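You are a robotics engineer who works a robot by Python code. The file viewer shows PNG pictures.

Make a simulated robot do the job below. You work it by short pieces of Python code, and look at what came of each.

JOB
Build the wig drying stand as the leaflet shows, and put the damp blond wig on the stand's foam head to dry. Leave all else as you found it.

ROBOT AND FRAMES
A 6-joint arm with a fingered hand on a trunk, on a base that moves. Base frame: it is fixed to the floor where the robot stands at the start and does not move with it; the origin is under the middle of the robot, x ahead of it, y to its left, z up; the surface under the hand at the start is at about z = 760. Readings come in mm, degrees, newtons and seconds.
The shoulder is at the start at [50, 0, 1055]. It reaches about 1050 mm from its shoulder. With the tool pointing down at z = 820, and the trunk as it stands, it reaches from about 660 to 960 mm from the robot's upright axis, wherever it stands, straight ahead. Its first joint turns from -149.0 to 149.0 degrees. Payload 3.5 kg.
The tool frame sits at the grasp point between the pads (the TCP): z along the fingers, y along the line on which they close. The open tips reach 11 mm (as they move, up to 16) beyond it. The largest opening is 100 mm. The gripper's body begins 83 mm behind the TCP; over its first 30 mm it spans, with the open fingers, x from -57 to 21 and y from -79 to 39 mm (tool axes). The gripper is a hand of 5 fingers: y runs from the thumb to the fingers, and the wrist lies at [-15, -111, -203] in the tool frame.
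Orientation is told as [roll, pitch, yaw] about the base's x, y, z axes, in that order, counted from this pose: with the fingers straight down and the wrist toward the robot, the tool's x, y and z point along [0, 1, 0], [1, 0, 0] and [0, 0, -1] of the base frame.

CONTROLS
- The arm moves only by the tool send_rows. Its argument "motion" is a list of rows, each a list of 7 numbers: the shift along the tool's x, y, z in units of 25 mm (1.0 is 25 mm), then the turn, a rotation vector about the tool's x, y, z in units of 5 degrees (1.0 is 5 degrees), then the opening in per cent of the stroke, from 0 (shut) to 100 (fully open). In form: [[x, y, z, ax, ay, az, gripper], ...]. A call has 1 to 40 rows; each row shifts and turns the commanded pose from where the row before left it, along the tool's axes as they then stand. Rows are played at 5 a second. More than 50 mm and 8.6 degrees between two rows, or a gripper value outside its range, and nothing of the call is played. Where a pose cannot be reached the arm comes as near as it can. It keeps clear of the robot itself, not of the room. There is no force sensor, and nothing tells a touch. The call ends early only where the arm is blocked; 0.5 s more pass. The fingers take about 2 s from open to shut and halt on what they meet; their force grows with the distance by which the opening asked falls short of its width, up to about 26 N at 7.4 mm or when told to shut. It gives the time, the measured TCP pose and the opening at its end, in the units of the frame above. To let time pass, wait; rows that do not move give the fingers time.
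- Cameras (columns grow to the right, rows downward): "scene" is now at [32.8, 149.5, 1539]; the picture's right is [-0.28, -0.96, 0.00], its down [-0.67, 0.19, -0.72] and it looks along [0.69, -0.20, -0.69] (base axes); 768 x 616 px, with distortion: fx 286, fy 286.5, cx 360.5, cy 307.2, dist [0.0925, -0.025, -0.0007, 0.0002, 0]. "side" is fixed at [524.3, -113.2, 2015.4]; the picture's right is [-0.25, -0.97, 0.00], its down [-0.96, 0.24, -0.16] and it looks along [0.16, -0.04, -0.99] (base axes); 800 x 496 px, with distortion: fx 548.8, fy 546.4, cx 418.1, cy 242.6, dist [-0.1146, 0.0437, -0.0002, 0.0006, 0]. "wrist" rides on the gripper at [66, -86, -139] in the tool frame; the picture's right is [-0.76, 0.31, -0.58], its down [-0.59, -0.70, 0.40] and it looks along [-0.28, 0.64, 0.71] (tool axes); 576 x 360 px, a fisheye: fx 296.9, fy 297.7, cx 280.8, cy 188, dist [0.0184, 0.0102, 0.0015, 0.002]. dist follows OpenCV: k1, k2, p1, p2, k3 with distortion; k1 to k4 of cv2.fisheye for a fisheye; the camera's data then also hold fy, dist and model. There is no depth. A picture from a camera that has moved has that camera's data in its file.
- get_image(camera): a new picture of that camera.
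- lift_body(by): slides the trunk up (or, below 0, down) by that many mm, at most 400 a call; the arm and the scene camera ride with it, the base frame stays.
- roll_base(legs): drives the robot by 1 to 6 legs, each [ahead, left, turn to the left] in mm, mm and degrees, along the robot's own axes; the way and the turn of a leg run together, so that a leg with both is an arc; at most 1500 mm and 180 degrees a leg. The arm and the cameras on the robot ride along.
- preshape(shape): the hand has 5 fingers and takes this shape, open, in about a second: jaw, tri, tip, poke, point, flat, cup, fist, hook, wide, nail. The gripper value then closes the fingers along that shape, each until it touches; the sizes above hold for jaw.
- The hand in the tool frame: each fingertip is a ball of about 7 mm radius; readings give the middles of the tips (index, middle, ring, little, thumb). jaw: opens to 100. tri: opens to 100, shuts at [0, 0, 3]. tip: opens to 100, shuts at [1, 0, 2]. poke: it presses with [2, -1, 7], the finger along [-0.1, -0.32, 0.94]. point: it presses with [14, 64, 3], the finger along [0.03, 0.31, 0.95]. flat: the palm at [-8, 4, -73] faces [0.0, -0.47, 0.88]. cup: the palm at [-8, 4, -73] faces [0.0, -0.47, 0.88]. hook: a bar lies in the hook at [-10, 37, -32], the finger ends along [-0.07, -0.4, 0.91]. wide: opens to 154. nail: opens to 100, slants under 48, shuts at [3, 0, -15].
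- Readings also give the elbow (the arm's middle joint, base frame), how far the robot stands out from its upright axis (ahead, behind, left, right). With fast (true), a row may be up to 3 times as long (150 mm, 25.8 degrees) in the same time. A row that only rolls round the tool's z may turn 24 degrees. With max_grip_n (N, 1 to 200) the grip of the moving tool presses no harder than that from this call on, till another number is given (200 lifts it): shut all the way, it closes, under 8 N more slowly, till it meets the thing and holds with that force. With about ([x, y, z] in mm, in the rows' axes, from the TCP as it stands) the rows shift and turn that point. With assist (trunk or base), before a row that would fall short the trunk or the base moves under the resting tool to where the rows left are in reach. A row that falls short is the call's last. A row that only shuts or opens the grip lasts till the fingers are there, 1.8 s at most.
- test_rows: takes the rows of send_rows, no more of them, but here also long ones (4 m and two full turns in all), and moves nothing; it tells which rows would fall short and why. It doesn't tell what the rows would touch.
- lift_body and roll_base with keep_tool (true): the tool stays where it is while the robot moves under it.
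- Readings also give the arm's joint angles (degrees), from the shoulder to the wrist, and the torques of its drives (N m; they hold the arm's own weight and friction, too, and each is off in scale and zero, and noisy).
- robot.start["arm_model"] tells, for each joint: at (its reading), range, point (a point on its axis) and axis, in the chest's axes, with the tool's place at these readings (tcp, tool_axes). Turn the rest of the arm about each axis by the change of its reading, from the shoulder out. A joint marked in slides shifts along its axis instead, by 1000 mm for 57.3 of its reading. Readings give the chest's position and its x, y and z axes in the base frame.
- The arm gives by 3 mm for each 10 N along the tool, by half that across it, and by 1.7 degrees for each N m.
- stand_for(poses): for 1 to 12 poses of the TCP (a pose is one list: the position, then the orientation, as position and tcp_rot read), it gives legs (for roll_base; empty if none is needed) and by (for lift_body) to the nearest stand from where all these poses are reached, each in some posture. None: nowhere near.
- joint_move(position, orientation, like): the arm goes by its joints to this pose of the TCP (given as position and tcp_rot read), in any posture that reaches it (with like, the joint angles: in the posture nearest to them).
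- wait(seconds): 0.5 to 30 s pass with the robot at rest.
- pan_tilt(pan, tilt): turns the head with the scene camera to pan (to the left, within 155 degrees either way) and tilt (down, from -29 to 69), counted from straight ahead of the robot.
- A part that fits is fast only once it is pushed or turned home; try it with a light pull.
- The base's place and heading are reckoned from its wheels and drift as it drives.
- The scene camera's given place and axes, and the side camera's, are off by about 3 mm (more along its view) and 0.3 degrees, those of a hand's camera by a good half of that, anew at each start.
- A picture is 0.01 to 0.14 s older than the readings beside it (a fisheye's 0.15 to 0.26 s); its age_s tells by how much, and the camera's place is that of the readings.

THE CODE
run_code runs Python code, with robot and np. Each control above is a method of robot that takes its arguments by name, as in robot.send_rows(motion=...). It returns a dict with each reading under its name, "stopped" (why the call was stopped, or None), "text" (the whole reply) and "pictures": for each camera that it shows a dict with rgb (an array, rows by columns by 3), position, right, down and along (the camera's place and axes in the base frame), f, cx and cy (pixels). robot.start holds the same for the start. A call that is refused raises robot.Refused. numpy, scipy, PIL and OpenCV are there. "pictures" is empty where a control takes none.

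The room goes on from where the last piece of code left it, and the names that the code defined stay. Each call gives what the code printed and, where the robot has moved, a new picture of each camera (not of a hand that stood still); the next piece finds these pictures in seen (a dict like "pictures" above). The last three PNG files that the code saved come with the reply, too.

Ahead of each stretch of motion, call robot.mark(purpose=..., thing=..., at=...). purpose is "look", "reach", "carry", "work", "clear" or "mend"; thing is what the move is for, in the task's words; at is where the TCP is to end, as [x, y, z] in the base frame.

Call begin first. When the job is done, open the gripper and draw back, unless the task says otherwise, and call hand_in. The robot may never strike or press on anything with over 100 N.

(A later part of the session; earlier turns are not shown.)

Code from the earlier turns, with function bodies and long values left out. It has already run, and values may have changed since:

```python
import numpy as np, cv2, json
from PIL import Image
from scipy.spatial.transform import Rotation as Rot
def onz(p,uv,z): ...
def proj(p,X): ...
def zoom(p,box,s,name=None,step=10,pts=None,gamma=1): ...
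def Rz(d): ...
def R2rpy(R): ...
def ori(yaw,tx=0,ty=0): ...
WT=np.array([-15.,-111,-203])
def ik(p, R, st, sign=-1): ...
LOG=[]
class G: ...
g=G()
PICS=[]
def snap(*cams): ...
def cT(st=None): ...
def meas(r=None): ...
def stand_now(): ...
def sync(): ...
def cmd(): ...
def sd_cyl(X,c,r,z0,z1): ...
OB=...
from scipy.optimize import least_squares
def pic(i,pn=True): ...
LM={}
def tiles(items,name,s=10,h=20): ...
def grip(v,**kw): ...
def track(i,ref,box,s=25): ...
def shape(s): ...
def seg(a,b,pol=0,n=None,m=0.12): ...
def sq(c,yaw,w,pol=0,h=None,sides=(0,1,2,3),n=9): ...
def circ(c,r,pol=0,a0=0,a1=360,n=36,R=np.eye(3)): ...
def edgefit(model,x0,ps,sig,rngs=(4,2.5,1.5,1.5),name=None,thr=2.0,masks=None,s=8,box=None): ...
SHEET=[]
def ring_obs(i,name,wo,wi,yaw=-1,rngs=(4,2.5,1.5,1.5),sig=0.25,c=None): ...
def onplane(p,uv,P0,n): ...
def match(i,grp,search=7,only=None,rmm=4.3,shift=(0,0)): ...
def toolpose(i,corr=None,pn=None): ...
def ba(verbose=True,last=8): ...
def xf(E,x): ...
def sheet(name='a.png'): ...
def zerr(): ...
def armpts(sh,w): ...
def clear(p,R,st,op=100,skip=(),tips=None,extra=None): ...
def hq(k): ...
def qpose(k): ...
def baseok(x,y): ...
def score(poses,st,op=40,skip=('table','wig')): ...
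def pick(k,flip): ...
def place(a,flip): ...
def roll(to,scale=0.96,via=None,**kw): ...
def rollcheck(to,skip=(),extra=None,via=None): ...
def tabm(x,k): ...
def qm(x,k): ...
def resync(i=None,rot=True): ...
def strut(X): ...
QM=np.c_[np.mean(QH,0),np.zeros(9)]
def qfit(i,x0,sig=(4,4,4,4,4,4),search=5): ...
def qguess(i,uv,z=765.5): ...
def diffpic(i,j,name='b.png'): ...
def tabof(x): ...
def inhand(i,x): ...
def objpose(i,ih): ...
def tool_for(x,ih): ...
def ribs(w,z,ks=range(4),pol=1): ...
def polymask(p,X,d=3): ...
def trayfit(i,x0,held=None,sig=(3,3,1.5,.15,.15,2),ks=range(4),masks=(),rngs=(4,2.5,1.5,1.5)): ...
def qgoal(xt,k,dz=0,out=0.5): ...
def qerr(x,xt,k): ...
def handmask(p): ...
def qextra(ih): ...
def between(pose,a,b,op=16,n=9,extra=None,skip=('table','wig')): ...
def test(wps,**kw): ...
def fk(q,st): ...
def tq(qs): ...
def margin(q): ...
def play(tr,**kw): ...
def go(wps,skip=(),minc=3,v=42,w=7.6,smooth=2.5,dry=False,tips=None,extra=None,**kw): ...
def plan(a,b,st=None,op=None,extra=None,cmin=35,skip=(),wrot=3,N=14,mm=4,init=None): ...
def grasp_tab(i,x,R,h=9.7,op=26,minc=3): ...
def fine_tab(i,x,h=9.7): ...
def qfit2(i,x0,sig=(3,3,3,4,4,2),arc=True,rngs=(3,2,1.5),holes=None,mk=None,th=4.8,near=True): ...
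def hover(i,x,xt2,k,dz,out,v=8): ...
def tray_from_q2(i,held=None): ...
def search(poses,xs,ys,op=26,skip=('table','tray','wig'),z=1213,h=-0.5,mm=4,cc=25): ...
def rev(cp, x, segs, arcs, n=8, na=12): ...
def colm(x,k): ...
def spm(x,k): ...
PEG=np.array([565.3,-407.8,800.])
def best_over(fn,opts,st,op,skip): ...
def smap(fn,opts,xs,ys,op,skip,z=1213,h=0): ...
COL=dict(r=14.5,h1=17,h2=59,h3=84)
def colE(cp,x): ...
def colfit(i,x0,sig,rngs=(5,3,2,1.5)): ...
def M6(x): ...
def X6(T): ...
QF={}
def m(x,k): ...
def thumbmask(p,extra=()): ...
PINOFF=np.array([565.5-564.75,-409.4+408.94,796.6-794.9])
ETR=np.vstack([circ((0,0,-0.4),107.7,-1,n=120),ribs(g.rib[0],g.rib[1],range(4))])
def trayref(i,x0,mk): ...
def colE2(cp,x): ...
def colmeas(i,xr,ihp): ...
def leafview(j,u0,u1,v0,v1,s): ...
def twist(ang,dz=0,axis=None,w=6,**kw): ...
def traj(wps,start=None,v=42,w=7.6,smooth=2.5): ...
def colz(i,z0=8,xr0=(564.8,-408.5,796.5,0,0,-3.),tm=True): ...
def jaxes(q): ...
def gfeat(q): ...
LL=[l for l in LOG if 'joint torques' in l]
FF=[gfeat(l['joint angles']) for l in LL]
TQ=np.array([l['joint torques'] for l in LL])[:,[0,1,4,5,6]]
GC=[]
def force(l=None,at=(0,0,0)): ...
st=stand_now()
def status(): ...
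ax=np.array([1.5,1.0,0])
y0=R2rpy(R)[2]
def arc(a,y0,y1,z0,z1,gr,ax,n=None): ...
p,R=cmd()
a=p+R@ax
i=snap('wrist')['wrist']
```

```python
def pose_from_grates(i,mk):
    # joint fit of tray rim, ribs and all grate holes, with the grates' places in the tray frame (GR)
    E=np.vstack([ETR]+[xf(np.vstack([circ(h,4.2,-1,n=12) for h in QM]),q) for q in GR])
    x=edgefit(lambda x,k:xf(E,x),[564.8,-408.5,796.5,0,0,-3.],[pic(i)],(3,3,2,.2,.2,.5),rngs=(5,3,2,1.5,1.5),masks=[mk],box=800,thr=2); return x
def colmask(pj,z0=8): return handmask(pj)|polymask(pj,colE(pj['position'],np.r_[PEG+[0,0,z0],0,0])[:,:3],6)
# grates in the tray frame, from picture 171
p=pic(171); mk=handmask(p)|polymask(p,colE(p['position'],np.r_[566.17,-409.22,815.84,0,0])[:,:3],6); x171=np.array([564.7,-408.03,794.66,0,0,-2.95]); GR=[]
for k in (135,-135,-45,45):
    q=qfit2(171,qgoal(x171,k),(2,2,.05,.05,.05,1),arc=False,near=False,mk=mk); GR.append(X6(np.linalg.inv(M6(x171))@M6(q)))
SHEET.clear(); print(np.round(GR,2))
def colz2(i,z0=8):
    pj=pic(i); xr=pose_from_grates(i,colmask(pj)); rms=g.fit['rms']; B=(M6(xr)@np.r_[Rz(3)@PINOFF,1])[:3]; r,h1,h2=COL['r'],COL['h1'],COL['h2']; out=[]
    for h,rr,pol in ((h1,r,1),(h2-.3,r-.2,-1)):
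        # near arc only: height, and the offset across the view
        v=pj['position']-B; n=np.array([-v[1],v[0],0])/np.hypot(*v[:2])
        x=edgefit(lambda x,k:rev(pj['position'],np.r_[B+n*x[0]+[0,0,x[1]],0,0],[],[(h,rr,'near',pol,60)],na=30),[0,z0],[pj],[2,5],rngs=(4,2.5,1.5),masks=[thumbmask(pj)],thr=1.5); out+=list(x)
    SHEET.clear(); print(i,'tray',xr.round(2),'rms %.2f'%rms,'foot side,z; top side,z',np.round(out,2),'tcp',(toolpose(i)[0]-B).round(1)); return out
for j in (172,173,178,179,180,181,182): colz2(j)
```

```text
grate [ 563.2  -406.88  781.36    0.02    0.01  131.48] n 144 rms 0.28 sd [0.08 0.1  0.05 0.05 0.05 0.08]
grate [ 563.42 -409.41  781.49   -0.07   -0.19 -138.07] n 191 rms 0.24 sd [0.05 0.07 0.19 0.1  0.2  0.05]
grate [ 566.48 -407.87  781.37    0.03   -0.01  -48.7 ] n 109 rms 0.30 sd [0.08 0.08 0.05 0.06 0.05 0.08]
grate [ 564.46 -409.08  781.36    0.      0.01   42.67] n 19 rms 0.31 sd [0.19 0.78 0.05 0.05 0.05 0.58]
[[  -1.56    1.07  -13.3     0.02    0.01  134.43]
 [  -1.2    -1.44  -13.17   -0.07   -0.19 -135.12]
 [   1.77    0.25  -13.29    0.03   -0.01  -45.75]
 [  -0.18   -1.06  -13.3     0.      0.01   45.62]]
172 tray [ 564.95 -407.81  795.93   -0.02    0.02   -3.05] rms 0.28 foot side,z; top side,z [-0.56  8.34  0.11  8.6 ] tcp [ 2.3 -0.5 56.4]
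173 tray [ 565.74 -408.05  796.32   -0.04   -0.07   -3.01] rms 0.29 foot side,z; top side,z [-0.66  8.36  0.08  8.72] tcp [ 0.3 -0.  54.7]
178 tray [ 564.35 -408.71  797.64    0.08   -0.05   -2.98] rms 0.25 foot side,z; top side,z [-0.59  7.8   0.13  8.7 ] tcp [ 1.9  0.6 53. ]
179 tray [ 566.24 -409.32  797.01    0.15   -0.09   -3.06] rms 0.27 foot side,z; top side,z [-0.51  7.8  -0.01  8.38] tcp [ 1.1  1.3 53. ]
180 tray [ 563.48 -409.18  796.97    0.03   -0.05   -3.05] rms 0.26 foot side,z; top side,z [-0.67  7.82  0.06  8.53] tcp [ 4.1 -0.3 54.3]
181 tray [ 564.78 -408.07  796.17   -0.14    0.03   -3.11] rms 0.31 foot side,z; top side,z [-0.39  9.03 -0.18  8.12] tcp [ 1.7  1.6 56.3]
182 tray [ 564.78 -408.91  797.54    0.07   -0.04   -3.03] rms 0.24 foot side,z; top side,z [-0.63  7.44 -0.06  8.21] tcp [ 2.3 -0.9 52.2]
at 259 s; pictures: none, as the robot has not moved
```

```python
def yawrange(st,z,mm=3,c=PEG,op=50,cmin=30):
    ys=np.arange(-260,261,5); ok=np.array([margin(ik(c+[0,0,z],ori(y),st)[0])>=mm for y in ys]); q6=np.array([ik(c+[0,0,z],ori(y),st)[0][6] for y in ys]); best=(0,0); s=None
    for k in range(len(ys)):
        if ok[k] and (s is None or abs(q6[k]-q6[k-1])>60): s=k
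        if not ok[k]: s=None
        if s is not None and ys[k]-ys[s]>best[1]-best[0]: best=(ys[s],ys[k])
    return best
for zs in (1213,1150):
    print('shoulder',zs)
    for X in range(60,-181,-40):
        print('%5d'%X,' '.join('%4d..%3d|%3d'%(*(lambda b,b2:(b[0],b[1],b2[1]-b2[0]))(yawrange([X,Y,0,zs],50),yawrange([X,Y,0,zs],115)),) for Y in range(100,-501,-100)))
    print('     ',' '.join('%13d'%Y for Y in range(100,-501,-100)))
```

```text
shoulder 1213
   60 -195..100|265 -195..110|270   -5..125|100   35..140| 70   60..155| 55   80..165| 50   90..180| 55
   20 -180.. 75|265 -190..110|270 -185..125|120   15..140| 90   45..155| 75   60..165| 70   65..175| 75
  -20 -160.. 60|230 -185..115|270 -180..125|270 -175..135|110   20..150| 95   40..160| 85   45..170| 95
  -60 -140.. 45|200 -175.. 90|265 -175..125|265 -170..135|270 -165..145|125 -155..155|115 -145..165|120
 -100 -125.. 30|165 -150.. 70|230 -175..115|270 -170..135|265 -160..145|270 -150..155|270 -145..160|270
 -140 -105.. 15|135 -130.. 50|190 -150.. 85|250 -165..120|265 -160..140|270 -150..150|270 -140..160|270
 -180  -85..  0|100 -110.. 35|155 -130.. 65|205 -140.. 90|250 -150..115|265 -150..130|270 -135..135|265
                100             0          -100          -200          -300          -400          -500
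shoulder 1150
   60 -180.. 85|245 -175.. 95|245    5..105| 80   45..115| 55   70..130| 35   90..140| 30   95..155| 35
   20 -180.. 85|250 -175.. 95|245  -15..105|100   25..115| 70   50..125| 55   70..140| 50   75..150| 55
  -20 -165.. 65|235 -170..100|245 -165..105|245    0..115| 95   30..125| 75   50..140| 70   55..150| 75
  -60 -150.. 50|200 -170.. 95|250 -160..110|245 -155..115|245    0..125|105   20..135| 95   25..145|100
 -100 -130.. 35|175 -155.. 75|230 -160..110|250 -155..115|245 -145..125|245 -135..135|250 -125..145|250
 -140 -110.. 20|140 -135.. 55|200 -155.. 90|245 -150..120|245 -145..125|245 -135..135|250 -125..145|245
 -180  -95..  5|105 -115.. 40|165 -135.. 70|210 -150..100|245 -140..125|245 -135..135|250 -125..145|245
                100             0          -100          -200          -300          -400          -500
at 259 s; pictures: none, as the robot has not moved
```

```python
OB['column']=lambda X:np.minimum(sd_cyl(X,PEG[:2],15,800,868),sd_cyl(X,PEG[:2],4.5,800,893))
st=stand_now(); sN=[25,0,-0.3,1213]; print(yawrange(sN,50),yawrange(sN,95))
print(between((PEG+[0,0,95],ori(100)),st,sN,op=70,skip=('table','tray','column')))
print(min(min(clear(PEG+[0,0,50],ori(y),sN,50,('table','tray','column','sockets')).values()) for y in range(-190,111,10)))
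p,R=cmd(); robot.mark(purpose='clear',thing='metal column',at=[float(v) for v in PEG+[0,0,95]])
go([(p+[0,0,4],R,0,5),(None,None,55),(PEG+[0,0,95],ori(100),65,20)],skip=('tray','column'),smooth=1.5)
robot.mark(purpose='reach',thing='metal column',at=[float(v) for v in PEG+[0,0,52]])
roll((25,0),scale=1.0,keep_tool=True); o=snap()
```

```text
(np.int64(-190), np.int64(110)) (np.int64(-180), np.int64(100))
(np.float64(3.9), 'head', 131)
81.08310298150326
rows 10 margin 6.5 jump 5 qmin [  27.   71.    0.    1.   29. -100. -128.] qmax [  30.   77.    0.    2.   34.  -87. -117.] {}
t 261.7 at [ 565.  -408.8  895.3] err [-0.3 -1.   0.3] rerr [-0.1  -0.02  0.23] w 65.0 F [ 0.3 -0.3 -0.1] t6 0.06
stand 6 [  23.2    6.5   -0.6 1212.8] None
t 268.1 at [ 562.9 -403.9  895.9] err [0. 0. 0.] rerr [0. 0. 0.] w 65.3 F [ 0.1 -0.2  0.4] t6 -0.01
pics {'wrist': 183, 'side': 184, 'scene': 185}
at 268 s; pictures: scene, wrist, side
```

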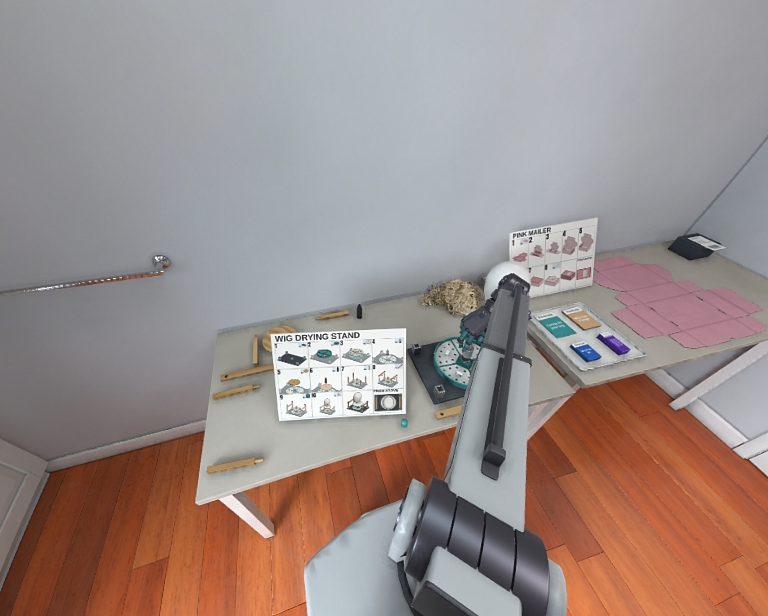

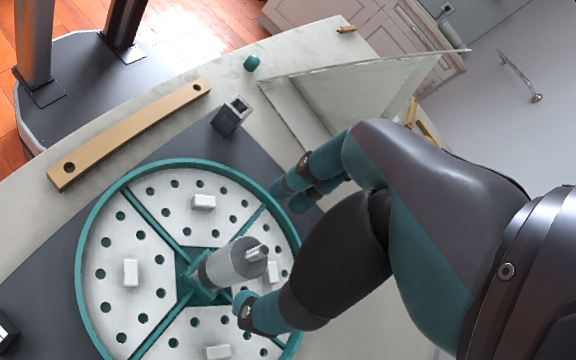

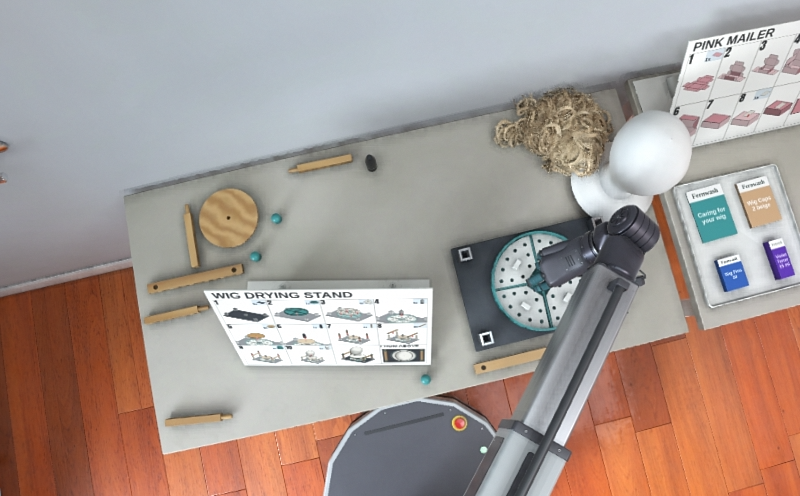

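```python
XT0=np.array([564.9,-408.4,796.6,0,0,-3.0])
def pose_from_grates(i,mk,x0=None,rngs=(5,3,2,1.5,1.5)):
    E=np.vstack([ETR]+[xf(np.vstack([circ(h,4.2,-1,n=12) for h in QM]),q) for q in GR])
    return edgefit(lambda x,k:xf(E,x),XT0 if x0 is None else x0,[pic(i)],(4,4,2,.2,.2,.7),rngs=rngs,masks=[mk],box=800,thr=2)
def reloc(x,ref=XT0):
    # shift this stand's correction so that the measured tray pose x falls on ref
    c=g.corr[g.stand]; da=ref[5]-x[5]; A=Rz(da+1e-9)[:2,:2]; g.corr[g.stand]=np.r_[A@(c[:2]-x[:2])+ref[:2],c[2]+da]; print('corr',g.corr[g.stand],'stand',np.round(stand_now(),1))
best=None
for dx in (-5,0,5):
  for dy in (-5,0,5):
    xr=pose_from_grates(183,colmask(pic(183)),XT0+[dx,dy,0,0,0,0],rngs=(4,2,1.5)); 
    if best is None or g.fit['rms']<best[0]: best=(g.fit['rms'],xr)
SHEET.clear(); print(best); assert best[0]<0.4; reloc(best[1]); colz2(183)
AX=XT0[:3]+[0.55,-0.3,1.7]; ab=np.array([0.7,1.2,0])
def spin(ang,step,gr,ab=ab,dz=0):
    n=int(np.ceil(abs(ang)/step))+1; w=np.ones(n); w[0]=w[-1]=.5; w=w/w.sum()*ang; p,R=cmd(); a=p+R@ab
    rows=[[0,0,0,0,0,float(-d/5),float(gr)] for d in w]+[[0,0,0,0,0,0,float(gr)]]
    kw=dict(about=[float(v) for v in ab]); t=robot.test_rows(motion=rows,**kw)['text']; assert 'every row is in reach' in t,t
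    r=robot.send_rows(motion=rows,**kw); g.last=r; LOG.append({k:v for k,v in r.items() if k!='pictures'}); R2=R@Rz(-ang); A,t=cT(); g.po=A.T@(a-R2@ab-t); g.Ro=A.T@R2; g.grip=gr
    if r['stopped'] or 'out of reach' in r['text']: print(r['text']); sync(); raise RuntimeError('stopped')
    status()
resync(183); R=ori(103); pt=AX+[0,0,53]-R@ab
go([(pt+[0,0,20],R,50,15),(pt,R,42,12)],skip=('tray','column'),smooth=1.5)
i=snap('wrist')['wrist']; colz2(i)
```

```text
(0.318911991728081, array([ 564.59, -404.41,  797.41,    0.1 ,   -0.17,   -3.08]))
corr [ 3.88  1.86 -0.69] stand [  22.9    1.7   -0.5 1212.8]
183 tray [ 564.9  -408.39  797.38    0.09   -0.16   -3.  ] rms 0.32 foot side,z; top side,z [-0.46  8.24  0.16  8.56] tcp [-2.4  1.  96.8]
rows 6 margin 3.8 jump 2 qmin [  44.   78.    0.   15.   20. -111. -146.] qmax [  44.   81.    0.   16.   22. -109. -143.] {}
t 269.9 at [ 567.1 -409.   851.8] err [0.7 0.7 0.5] rerr [ 0.22 -0.05  0.11] w 39.3 F [-0.1  0.  -0.4] t6 0.01
pics {'wrist': 186}
186 tray [ 566.3  -409.08  796.94   -0.05   -0.03   -2.99] rms 0.26 foot side,z; top side,z [-0.68  8.04 -0.01  8.27] tcp [ 0.1  0.5 53.2]
at 270 s; pictures: scene, wrist, side
```

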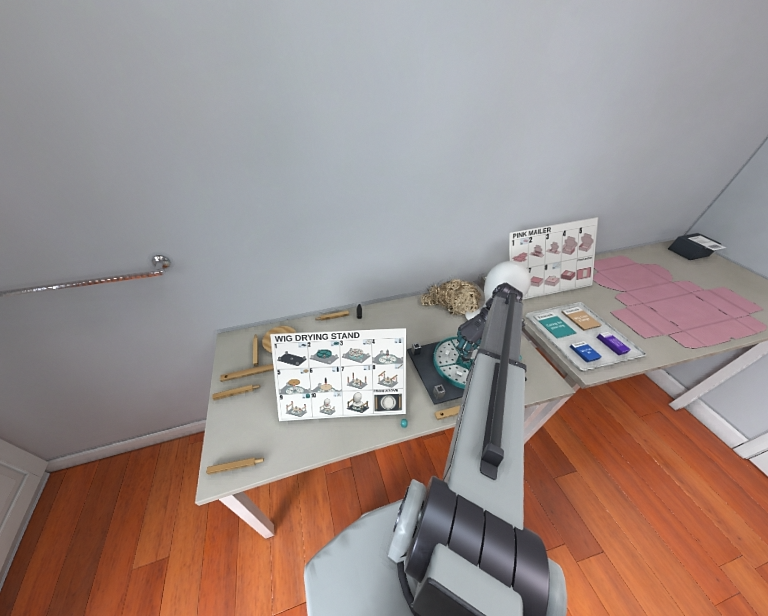

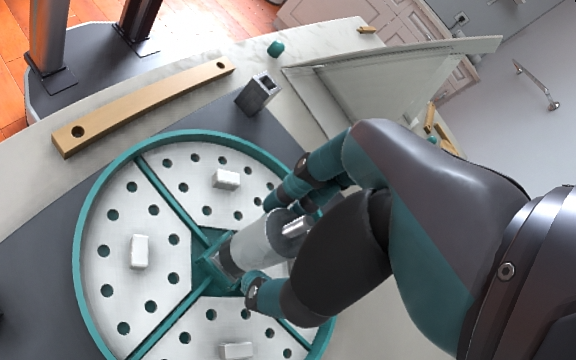

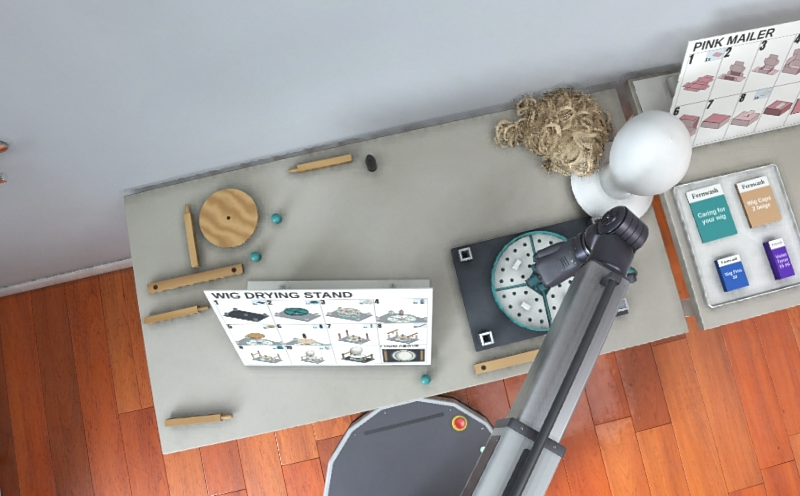

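```python
robot.mark(purpose='work',thing='metal column',at=[float(v) for v in pt])
p,R=cmd(); go([(p+[0.6,-1.2,0],R,42)],skip=('tray','column'),smooth=0) if False else None
g.hold=0; play([(p+[0.6,-1.2,0],R,30)]); grip(0); p,R=cmd(); play([(p+[0,0,-3],R,0)]); g.hold=1
spin(-285,10,0)
i=snap('wrist','side')['wrist']; colz2(i,6)
```

```text
t 270.6 at [ 566.5 -410.1  850.3] err [-0.5  0.8 -1. ] rerr [0.19 0.05 0.11] w 33.1 F [-0.9  1.1 -1.4] t6 0.01
t 271.7 at [ 566.7 -409.9  850.7] err [-0.3  1.  -0.6] rerr [0.19 0.05 0.11] w 22.2 F [-1.   1.8 -0.4] t6 -0.04
  tips [[8.4, 19.8, 4.3], [-7.9, 19.1, 3.4], [-23.1, -18.9, -48.0], [-31.2, -17.8, -58.4], [0.2, -16.8, 2.2]]
t 272.4 at [ 566.4 -410.   850. ] err [-0.6  0.9  1.7] rerr [ 0.31 -0.03  0.11] w 22.9 F [-1.2  2.   6.2] t6 -0.13
t 278.8 at [ 567.3 -406.8  850.2] err [0.  2.4 1.9] rerr [-0.19  0.21  0.01] w 19.3 F [-2.7  5.3  3.9] t6 0.15
pics {'wrist': 187, 'side': 188}
187 tray [ 565.79 -406.8   797.33   -0.34   -0.23   -4.9 ] rms 0.33 foot side,z; top side,z [-0.04  7.78  1.38  6.96] tcp [ 0.8  0.4 51.2]
at 279 s; pictures: scene, wrist, side
```

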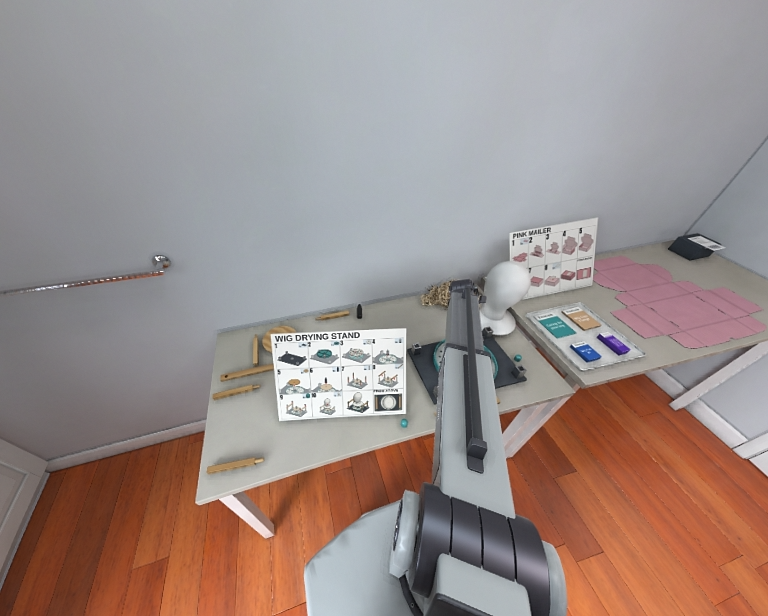

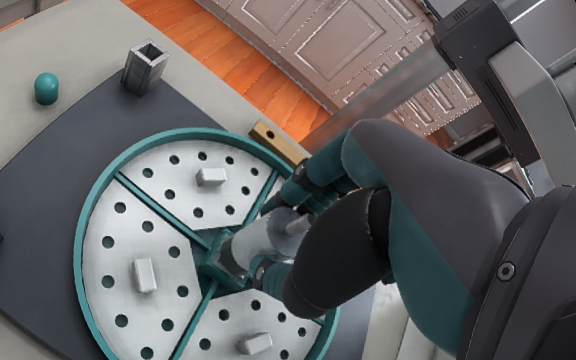

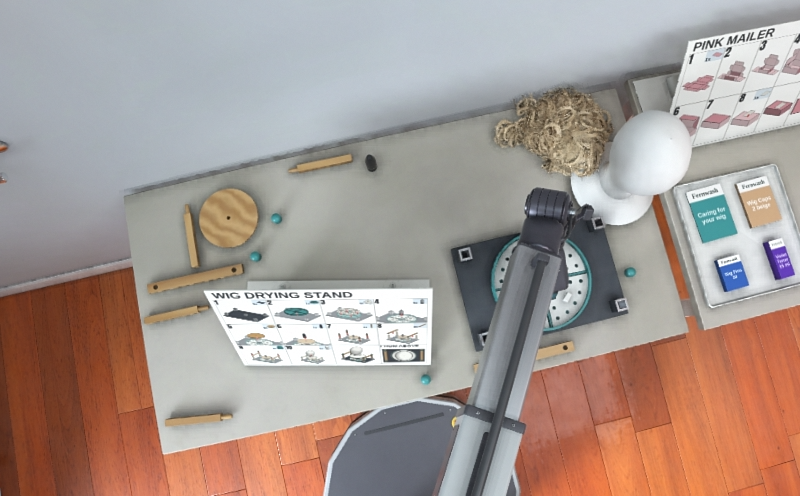

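```python
grip(48); spin(285,17,48)
r=robot.wait(seconds=0.5); g.last=r
o=snap('wrist','side'); i=o['wrist']; colz2(i,6)
def plate_shift(j0,j1):
    out=[]
    for n in ('BL','FL','FR','BR'):
        u=proj(pic(j0),LM[n]); a=PICS[j0]['rgb'].astype(np.float32).mean(2); b=PICS[j1]['rgb'].astype(np.float32).mean(2); u=np.round(u).astype(int)
        T=a[u[1]-10:u[1]+11,u[0]-10:u[0]+11]; S=b[u[1]-18:u[1]+19,u[0]-18:u[0]+19]; T=cv2.resize(T,None,fx=8,fy=8,interpolation=cv2.INTER_CUBIC); S=cv2.resize(S,None,fx=8,fy=8,interpolation=cv2.INTER_CUBIC)
        m=cv2.matchTemplate(S,T,cv2.TM_CCOEFF_NORMED); _,v,_,l=cv2.minMaxLoc(m); d=np.array(l)/8-8
        if v>.85: out.append((n,(onz(pic(j0),u+d,816)-onz(pic(j0),u,816))[:2].round(1).tolist()))
    print('plate shift',out)
plate_shift(153,o['side']); plate_shift(153,188)
```

```text
t 280.5 at [ 567.  -408.2  848.1] err [-0.3  1.  -0.2] rerr [-0.1   0.1   0.01] w 49.6 F [-0.1 -0.1  0.2] t6 -0.02
  tips [[9.0, 30.6, 3.7], [-8.5, 30.9, 3.9], [-23.8, -17.3, -40.8], [-32.6, -16.2, -49.1], [-0.8, -31.3, 3.0]]
t 285.3 at [ 567.6 -408.8  847.8] err [ 0.6  2.1 -0.5] rerr [ 0.12 -0.08 -0.09] w 49.2 F [ 0.  -0.3  0.4] t6 0.01
pics {'wrist': 189, 'side': 190}
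189 tray [ 564.84 -409.04  796.32   -0.05    0.     -2.78] rms 0.28 foot side,z; top side,z [-0.65  6.75  0.1   7.11] tcp [ 2.   0.7 49.8]
plate shift [('BL', [0.0, 0.0]), ('FL', [0.0, 0.0])]
plate shift [('BL', [0.0, 0.0]), ('FR', [0.0, 0.0]), ('BR', [0.0, 0.0])]
at 286 s; pictures: scene, wrist, side
```

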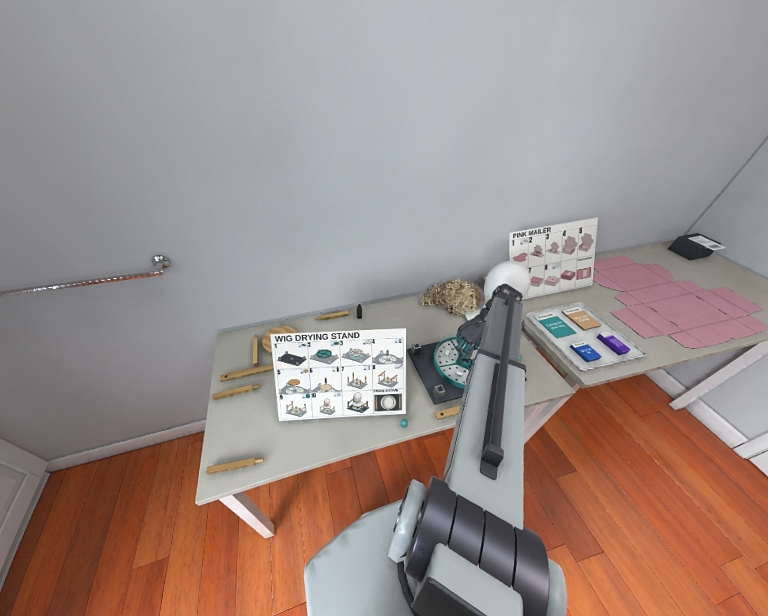

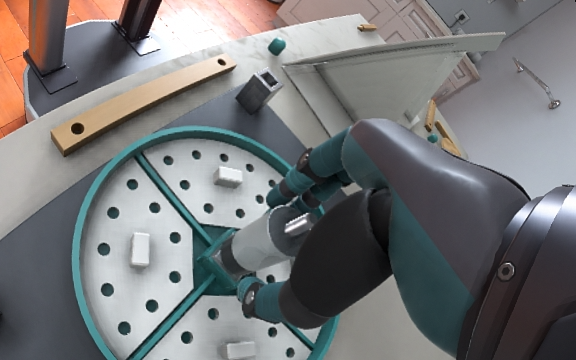

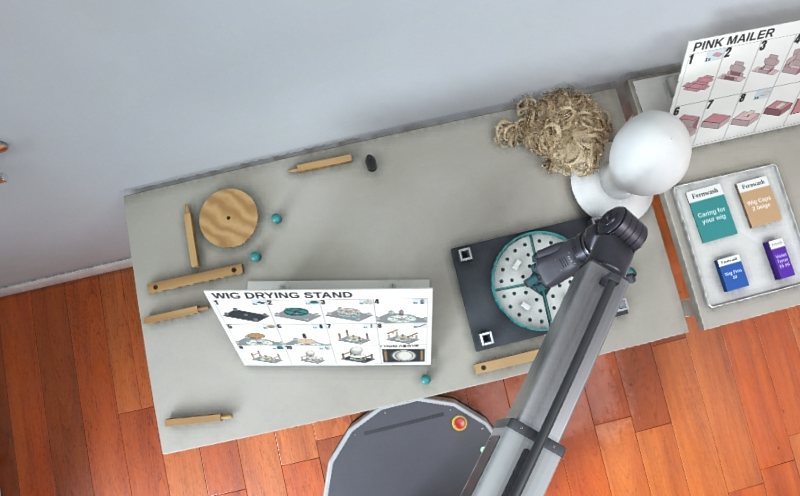

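```python
def rows_call(rows,ang,dz,gr,ab,**kw):
    p,R=cmd(); a=p+R@ab; kw=dict(about=[float(v) for v in ab],**kw); t=robot.test_rows(motion=rows,about=kw['about'])['text']; assert 'every row is in reach' in t,t
    r=robot.send_rows(motion=rows,**kw); g.last=r; LOG.append({k:v for k,v in r.items() if k!='pictures'}); R2=R@Rz(-ang+1e-9); A,t=cT(); g.po=A.T@(a-R2@ab+R[:,2]*dz-t); g.Ro=A.T@R2; g.grip=gr
    if r['stopped'] or 'out of reach' in r['text']: print(r['text']); sync(); raise RuntimeError('stopped')
    status(); return r
def rollrows(ang,step,gr):
    n=int(np.ceil(abs(ang)/step))+1; w=np.ones(n); w[0]=w[-1]=.5; w=w/w.sum()*ang; return [[0,0,0,0,0,float(-d/5),float(gr)] for d in w]
def stroke(ang=285,dz=1.2,step=12,close=True,**kw):
    rows=([[0,0,0,0,0,0,0.]] if close else [])+([[0,0,dz/25,0,0,0,0.]] if dz else [])+rollrows(-ang,step,0)
    return rows_call(rows,-ang,dz,0,ab,**kw)
def back(ang=285,op=46,hold=2):
    return rows_call([[0,0,0,0,0,0,float(op)]]+rollrows(ang,19,op)+[[0,0,0,0,0,0,float(op)]]*hold,ang,0,op,ab)
for n in range(3):
    stroke(dz=1.6 if n==0 else 1.2); t6=force()[1][4]; back(hold=2 if n==2 else 0)
    if abs(t6)>0.3: break
o=snap('wrist','side'); i=o['wrist']; colz2(i,3.5); plate_shift(153,o['side'])
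```

```text
t 293.1 at [ 566.5 -404.9  845.6] err [-0.7  4.3 -1.1] rerr [ 0.11  0.2  -0.39] w 19.1 F [-0.3  8.7 -0.2] t6 0.3
t 298.2 at [ 565.5 -409.3  845.8] err [-1.5  1.6 -0.9] rerr [-0.08 -0.12 -0.19] w 47.7 F [ 0.4 -0.5 -0.1] t6 0.05
t 305.2 at [ 565.8 -407.2  844.1] err [-1.5  2.  -1.4] rerr [-0.31 -0.19 -0.39] w 15.4 F [-4.8  4.2  0.3] t6 0.13
t 310.5 at [ 566.2 -408.9  845.4] err [-0.8  2.  -0.1] rerr [-0.02  0.1  -0.39] w 47.9 F [ 0.2 -0.1 -0.1] t6 0.04
t 317.8 at [ 567.4 -404.8  844.3] err [0.2 4.4 0. ] rerr [ 0.1   0.1  -0.49] w 18.8 F [-1.8  8.2  0.8] t6 0.23
t 323.2 at [ 566.8 -409.7  843.5] err [-0.2  1.2 -0.8] rerr [ 0.14 -0.17 -0.39] w 48.1 F [ 0.4 -0.3 -0.2] t6 0.04
pics {'wrist': 191, 'side': 192}
191 tray [ 563.87 -408.03  796.8    -0.03    0.1    -2.94] rms 0.27 foot side,z; top side,z [-0.64  3.24  0.15  3.72] tcp [ 2.2 -1.2 45. ]
plate shift [('BL', [0.0, 0.0]), ('FL', [0.0, 0.0])]
at 323 s; pictures: scene, wrist, side
```

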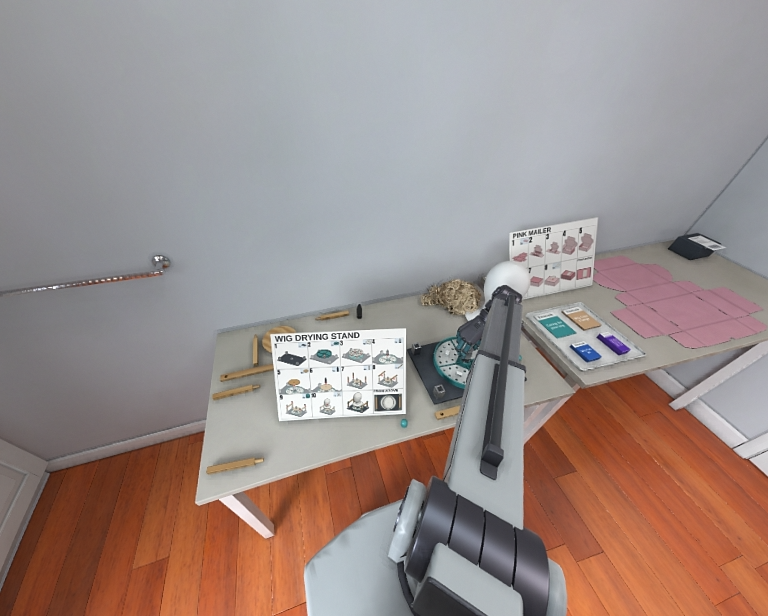

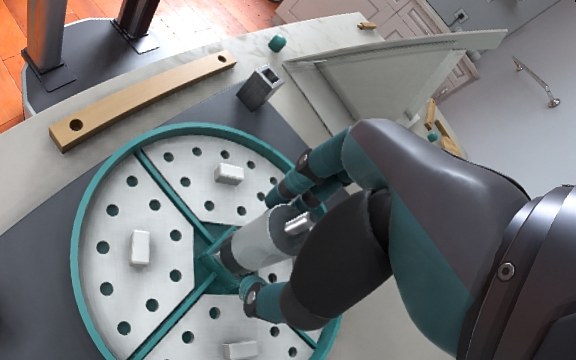

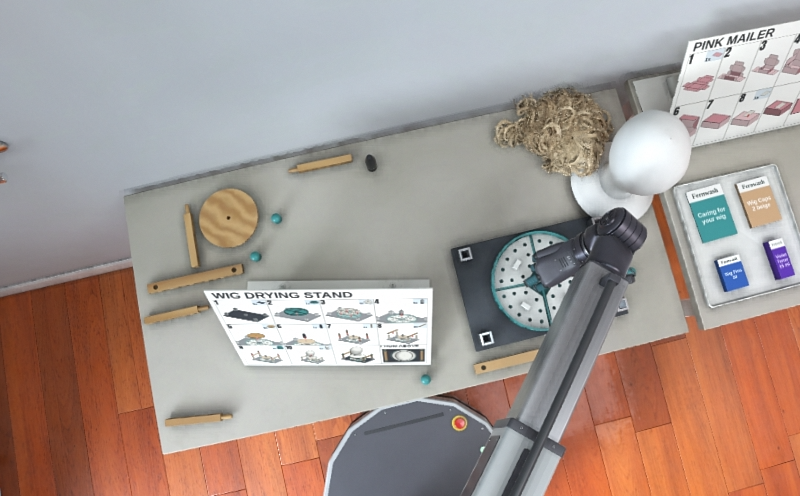

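```python
def torq(l=None,at=(0,0,0)):
    l=l or g.last; q=l['joint angles']; ax,p,R,w=jaxes(q); t=np.array(l['joint torques'])[[0,1,4,5,6]]-[np.dot(f,c) for f,c in zip(gfeat(q),GC)]
    P=p+R@np.array(at,float); J=np.array([np.r_[np.cross(a,(P-o)/1000),a[2]] for a,o in ax]); sg=np.array([.4,.5,.1,.1,.04])
    return np.linalg.lstsq(np.r_[-J/sg[:,None],np.diag([.05,.05,.05,1])],np.r_[t/sg,0,0,0,0],rcond=None)[0].round(2)
for l in LOG[-8:]: print(l['time_s'],torq(l))
p,R=cmd(); g.hold=0; play([(p+[-0.4,0.6,0],R,40)]); g.hold=1
stroke(dz=1.2,max_grip_n=14); print(torq()); back()
o=snap('wrist','side'); i=o['wrist']; colz2(i,2.2); plate_shift(153,o['side'])
```

```text
280.5 [-0.08 -0.04  0.23 -0.02]
285.3 [ 0.02 -0.31  0.37  0.02]
293.1 [-0.35  8.63 -0.19  0.03]
298.2 [ 0.32 -0.49 -0.05  0.05]
305.2 [-4.99  4.14  0.35  0.09]
310.5 [ 0.16 -0.1  -0.06  0.05]
317.8 [-1.72  8.19  0.77 -0.01]
323.2 [ 0.37 -0.36 -0.18  0.03]
t 324.4 at [ 566.6 -408.   842.7] err [ 0.   2.3 -1.6] rerr [ 0.12 -0.08 -0.39] w 39.6 F [ 0.1 -0.1  0. ] t6 0.0
t 330.9 at [ 566.7 -405.9  841.6] err [-0.1  2.7 -1.5] rerr [ 0.1  -0.1  -0.29] w 22.8 F [-3.2  4.5  0.7] t6 0.25
[-3.57  4.3   0.85  0.22]
t 336.1 at [ 566.3 -408.6  842.1] err [-0.3  1.7 -1. ] rerr [-0.04  0.2  -0.79] w 47.1 F [-0.  -0.2  0.3] t6 0.02
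pics {'wrist': 193, 'side': 194}
193 tray [ 564.23 -406.27  796.85    0.05    0.06   -3.02] rms 0.27 foot side,z; top side,z [-0.57  2.3   0.08  2.52] tcp [ 1.3 -1.9 43.6]
plate shift [('BL', [0.0, 0.0]), ('FL', [0.0, 0.0])]
at 336 s; pictures: scene, wrist, side
```

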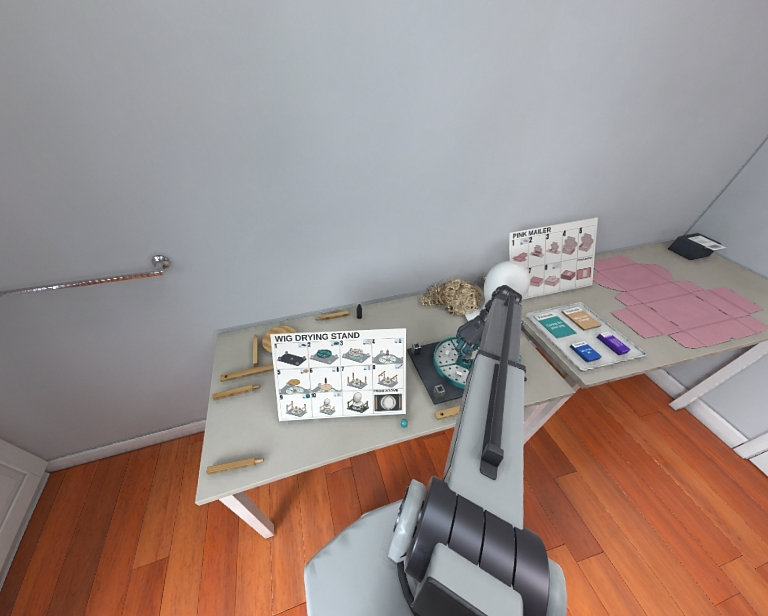

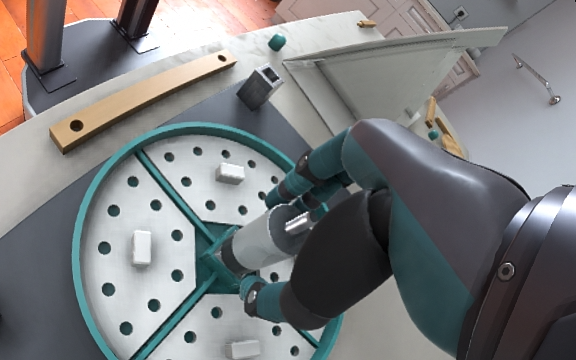

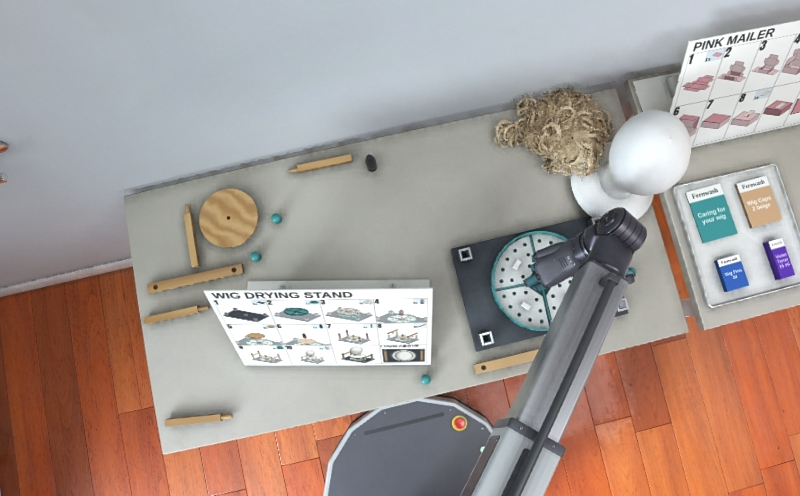

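```python
stroke(ang=24,dz=0.8,step=8); print(torq())
if torq()[3]<0.15:
    stroke(ang=40,dz=0,step=8,close=False); print(torq())
o=snap('wrist','side'); plate_shift(153,o['side'])
```

```text
t 339.2 at [ 564.4 -408.6  841.9] err [-1.7  2.  -0.4] rerr [ 0.25  0.26 -0.39] w 20.6 F [-1.1 -1.1  0.2] t6 0.14
[-1.26 -1.05  0.41  0.2 ]
pics {'wrist': 195, 'side': 196}
plate shift [('BL', [0.0, 0.0]), ('FL', [0.0, 0.0]), ('BR', [0.0, 0.0])]
at 339 s; pictures: scene, wrist, side
```

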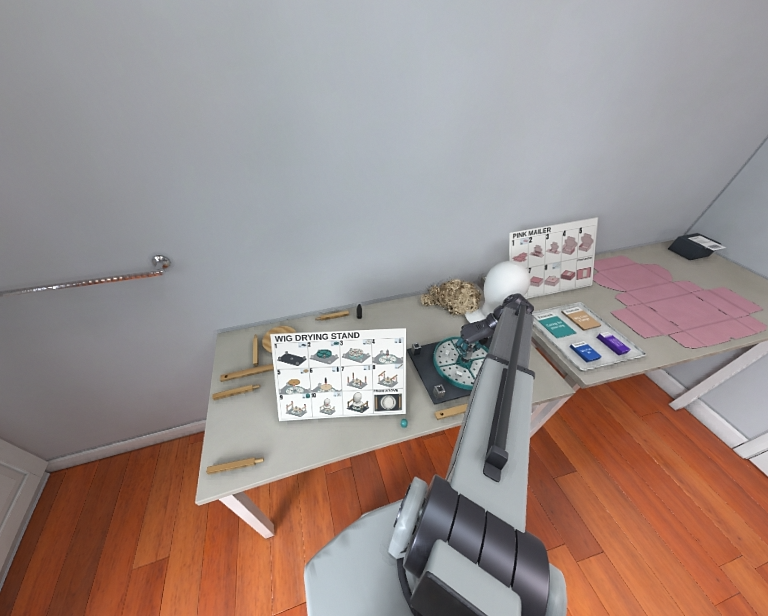

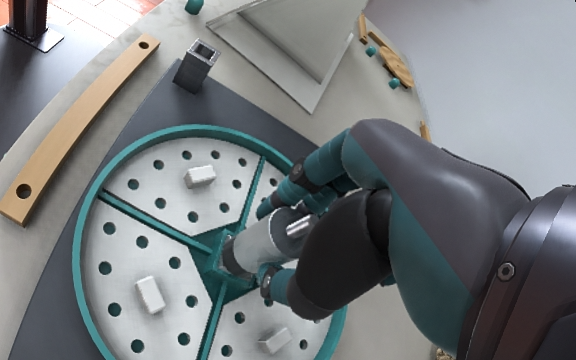

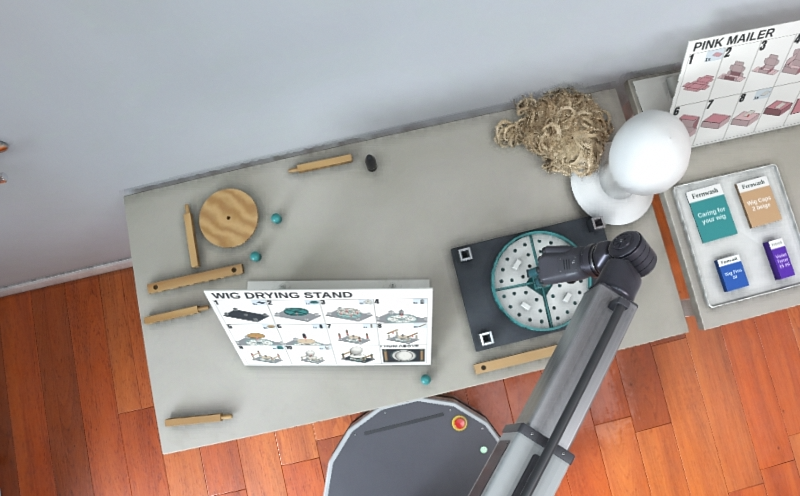

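```python
stroke(ang=15,dz=3,step=8,max_grip_n=200); print(torq())
for n in range(2):
    o=snap('side'); plate_shift(153,o['side'])
    if torq()[3]>0.6: break
    stroke(ang=20,dz=0,step=8,close=False); print(torq())
o=snap('wrist','side'); plate_shift(153,o['side']); colz2(o['wrist'],2)
```

```text
t 340.7 at [ 568.  -409.9  841.1] err [2.2 0.7 1.8] rerr [-0.    0.22 -0.09] w 15.3 F [ 5.9 -4.4  6.3] t6 0.42
[ 5.7  -4.29  6.72  0.29]
pics {'side': 197}
plate shift [('BL', [0.0, 0.0]), ('FL', [0.0, 0.0]), ('BR', [0.0, 0.0])]
t 341.9 at [ 568.9 -411.7  840.4] err [ 3.6 -1.1  1.1] rerr [ 0.07 -0.07 -0.79] w 14.3 F [11.7 -9.   4.5] t6 0.27
[11.71 -9.15  4.15 -0.2 ]
pics {'side': 198}
plate shift [('BL', [0.0, 0.0]), ('FL', [0.0, 0.0]), ('BR', [0.0, 0.0])]
t 343.0 at [ 568.6 -413.4  839.5] err [ 3.8 -3.   0.2] rerr [ 0.3  -0.2  -0.89] w 13.3 F [ 13.5 -13.2   3.6] t6 0.39
[ 13.36 -13.32   3.4   -0.11]
pics {'wrist': 199, 'side': 200}
plate shift [('BL', [0.0, 0.0]), ('FL', [0.0, 0.0]), ('BR', [0.0, 0.0])]
199 tray [ 563.99 -408.86  797.22    0.27   -0.2    -4.12] rms 0.34 foot side,z; top side,z [-0.55  0.52 -0.23  1.61] tcp [ 3.9 -4.1 40.6]
at 343 s; pictures: scene, wrist, side
```

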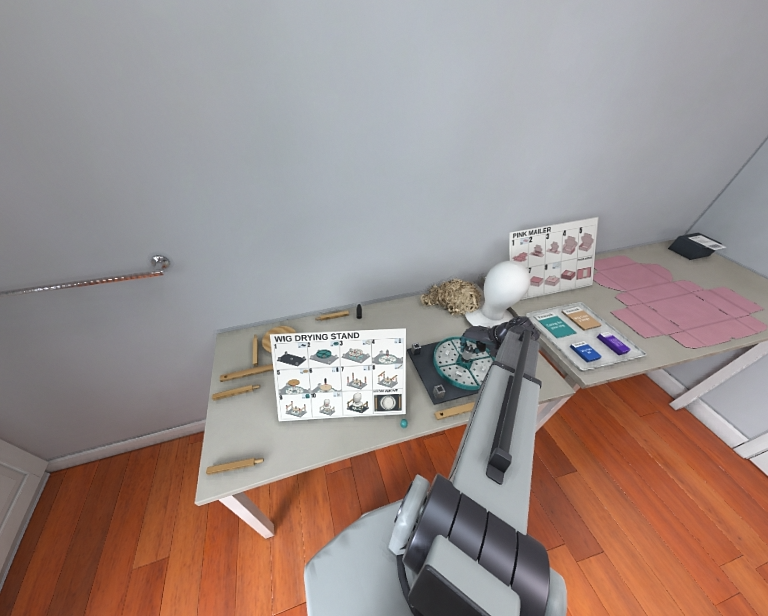

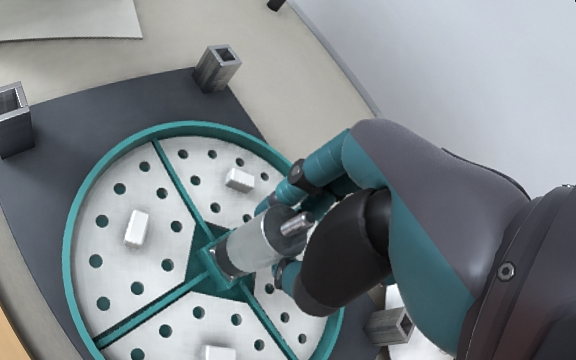

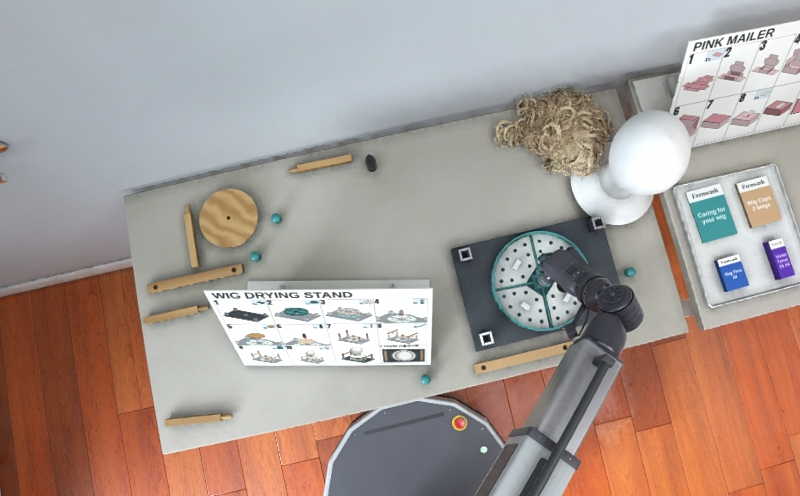

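```python
grip(50); r=robot.wait(seconds=0.5); g.last=r; i=snap('wrist')['wrist']; colz2(i,2)
js=[148,151,161,168,181,189,193,i]; XR={}
for j in js[3:]: XR[j]=pose_from_grates(j,colmask(pic(j),27 if j==168 else 6))
for j in js[:3]: XR[j]=X6(M6(QF[j])@np.linalg.inv(M6(GR[0])))
SHEET.clear(); ims=[]
for j in js:
    p=pic(j); T=M6(XR[j]); B=Rz(3)@PINOFF; c=proj(p,(T@np.r_[B,1])[:3]); pts=np.vstack([sq(B,2,24,n=12)[:,:3]]); pts=(np.c_[pts,np.ones(len(pts))]@T.T)[:,:3]
    im=zoom(p,(c[0]-33,c[1]-33,c[0]+33,c[1]+33),6,None,0,pts=proj(p,pts),gamma=.7)[:390,:390].copy(); cv2.putText(im,str(j),(5,20),0,.7,(0,255,0),2); ims.append(im)
Image.fromarray(np.vstack([np.hstack(ims[:4]),np.hstack(ims[4:])])).save('a.png')
```

```text
t 344.3 at [ 563.9 -408.5  838.5] err [-0.9  1.9 -0.8] rerr [ 0.18  0.08 -0.69] w 52.4 F [ 0.3 -0.  -0.5] t6 -0.03
  tips [[7.9, 32.3, 3.9], [-8.5, 33.1, 3.7], [-23.0, -16.9, -41.0], [-33.6, -16.0, -49.3], [-0.2, -32.7, 3.0]]
pics {'wrist': 201}
201 tray [ 564.68 -409.62  797.79    0.33   -0.16   -2.87] rms 0.33 foot side,z; top side,z [-0.42  0.64 -0.29  1.74] tcp [-1.5  1.4 38.9]
at 345 s; pictures: scene, wrist, side, a.png
```

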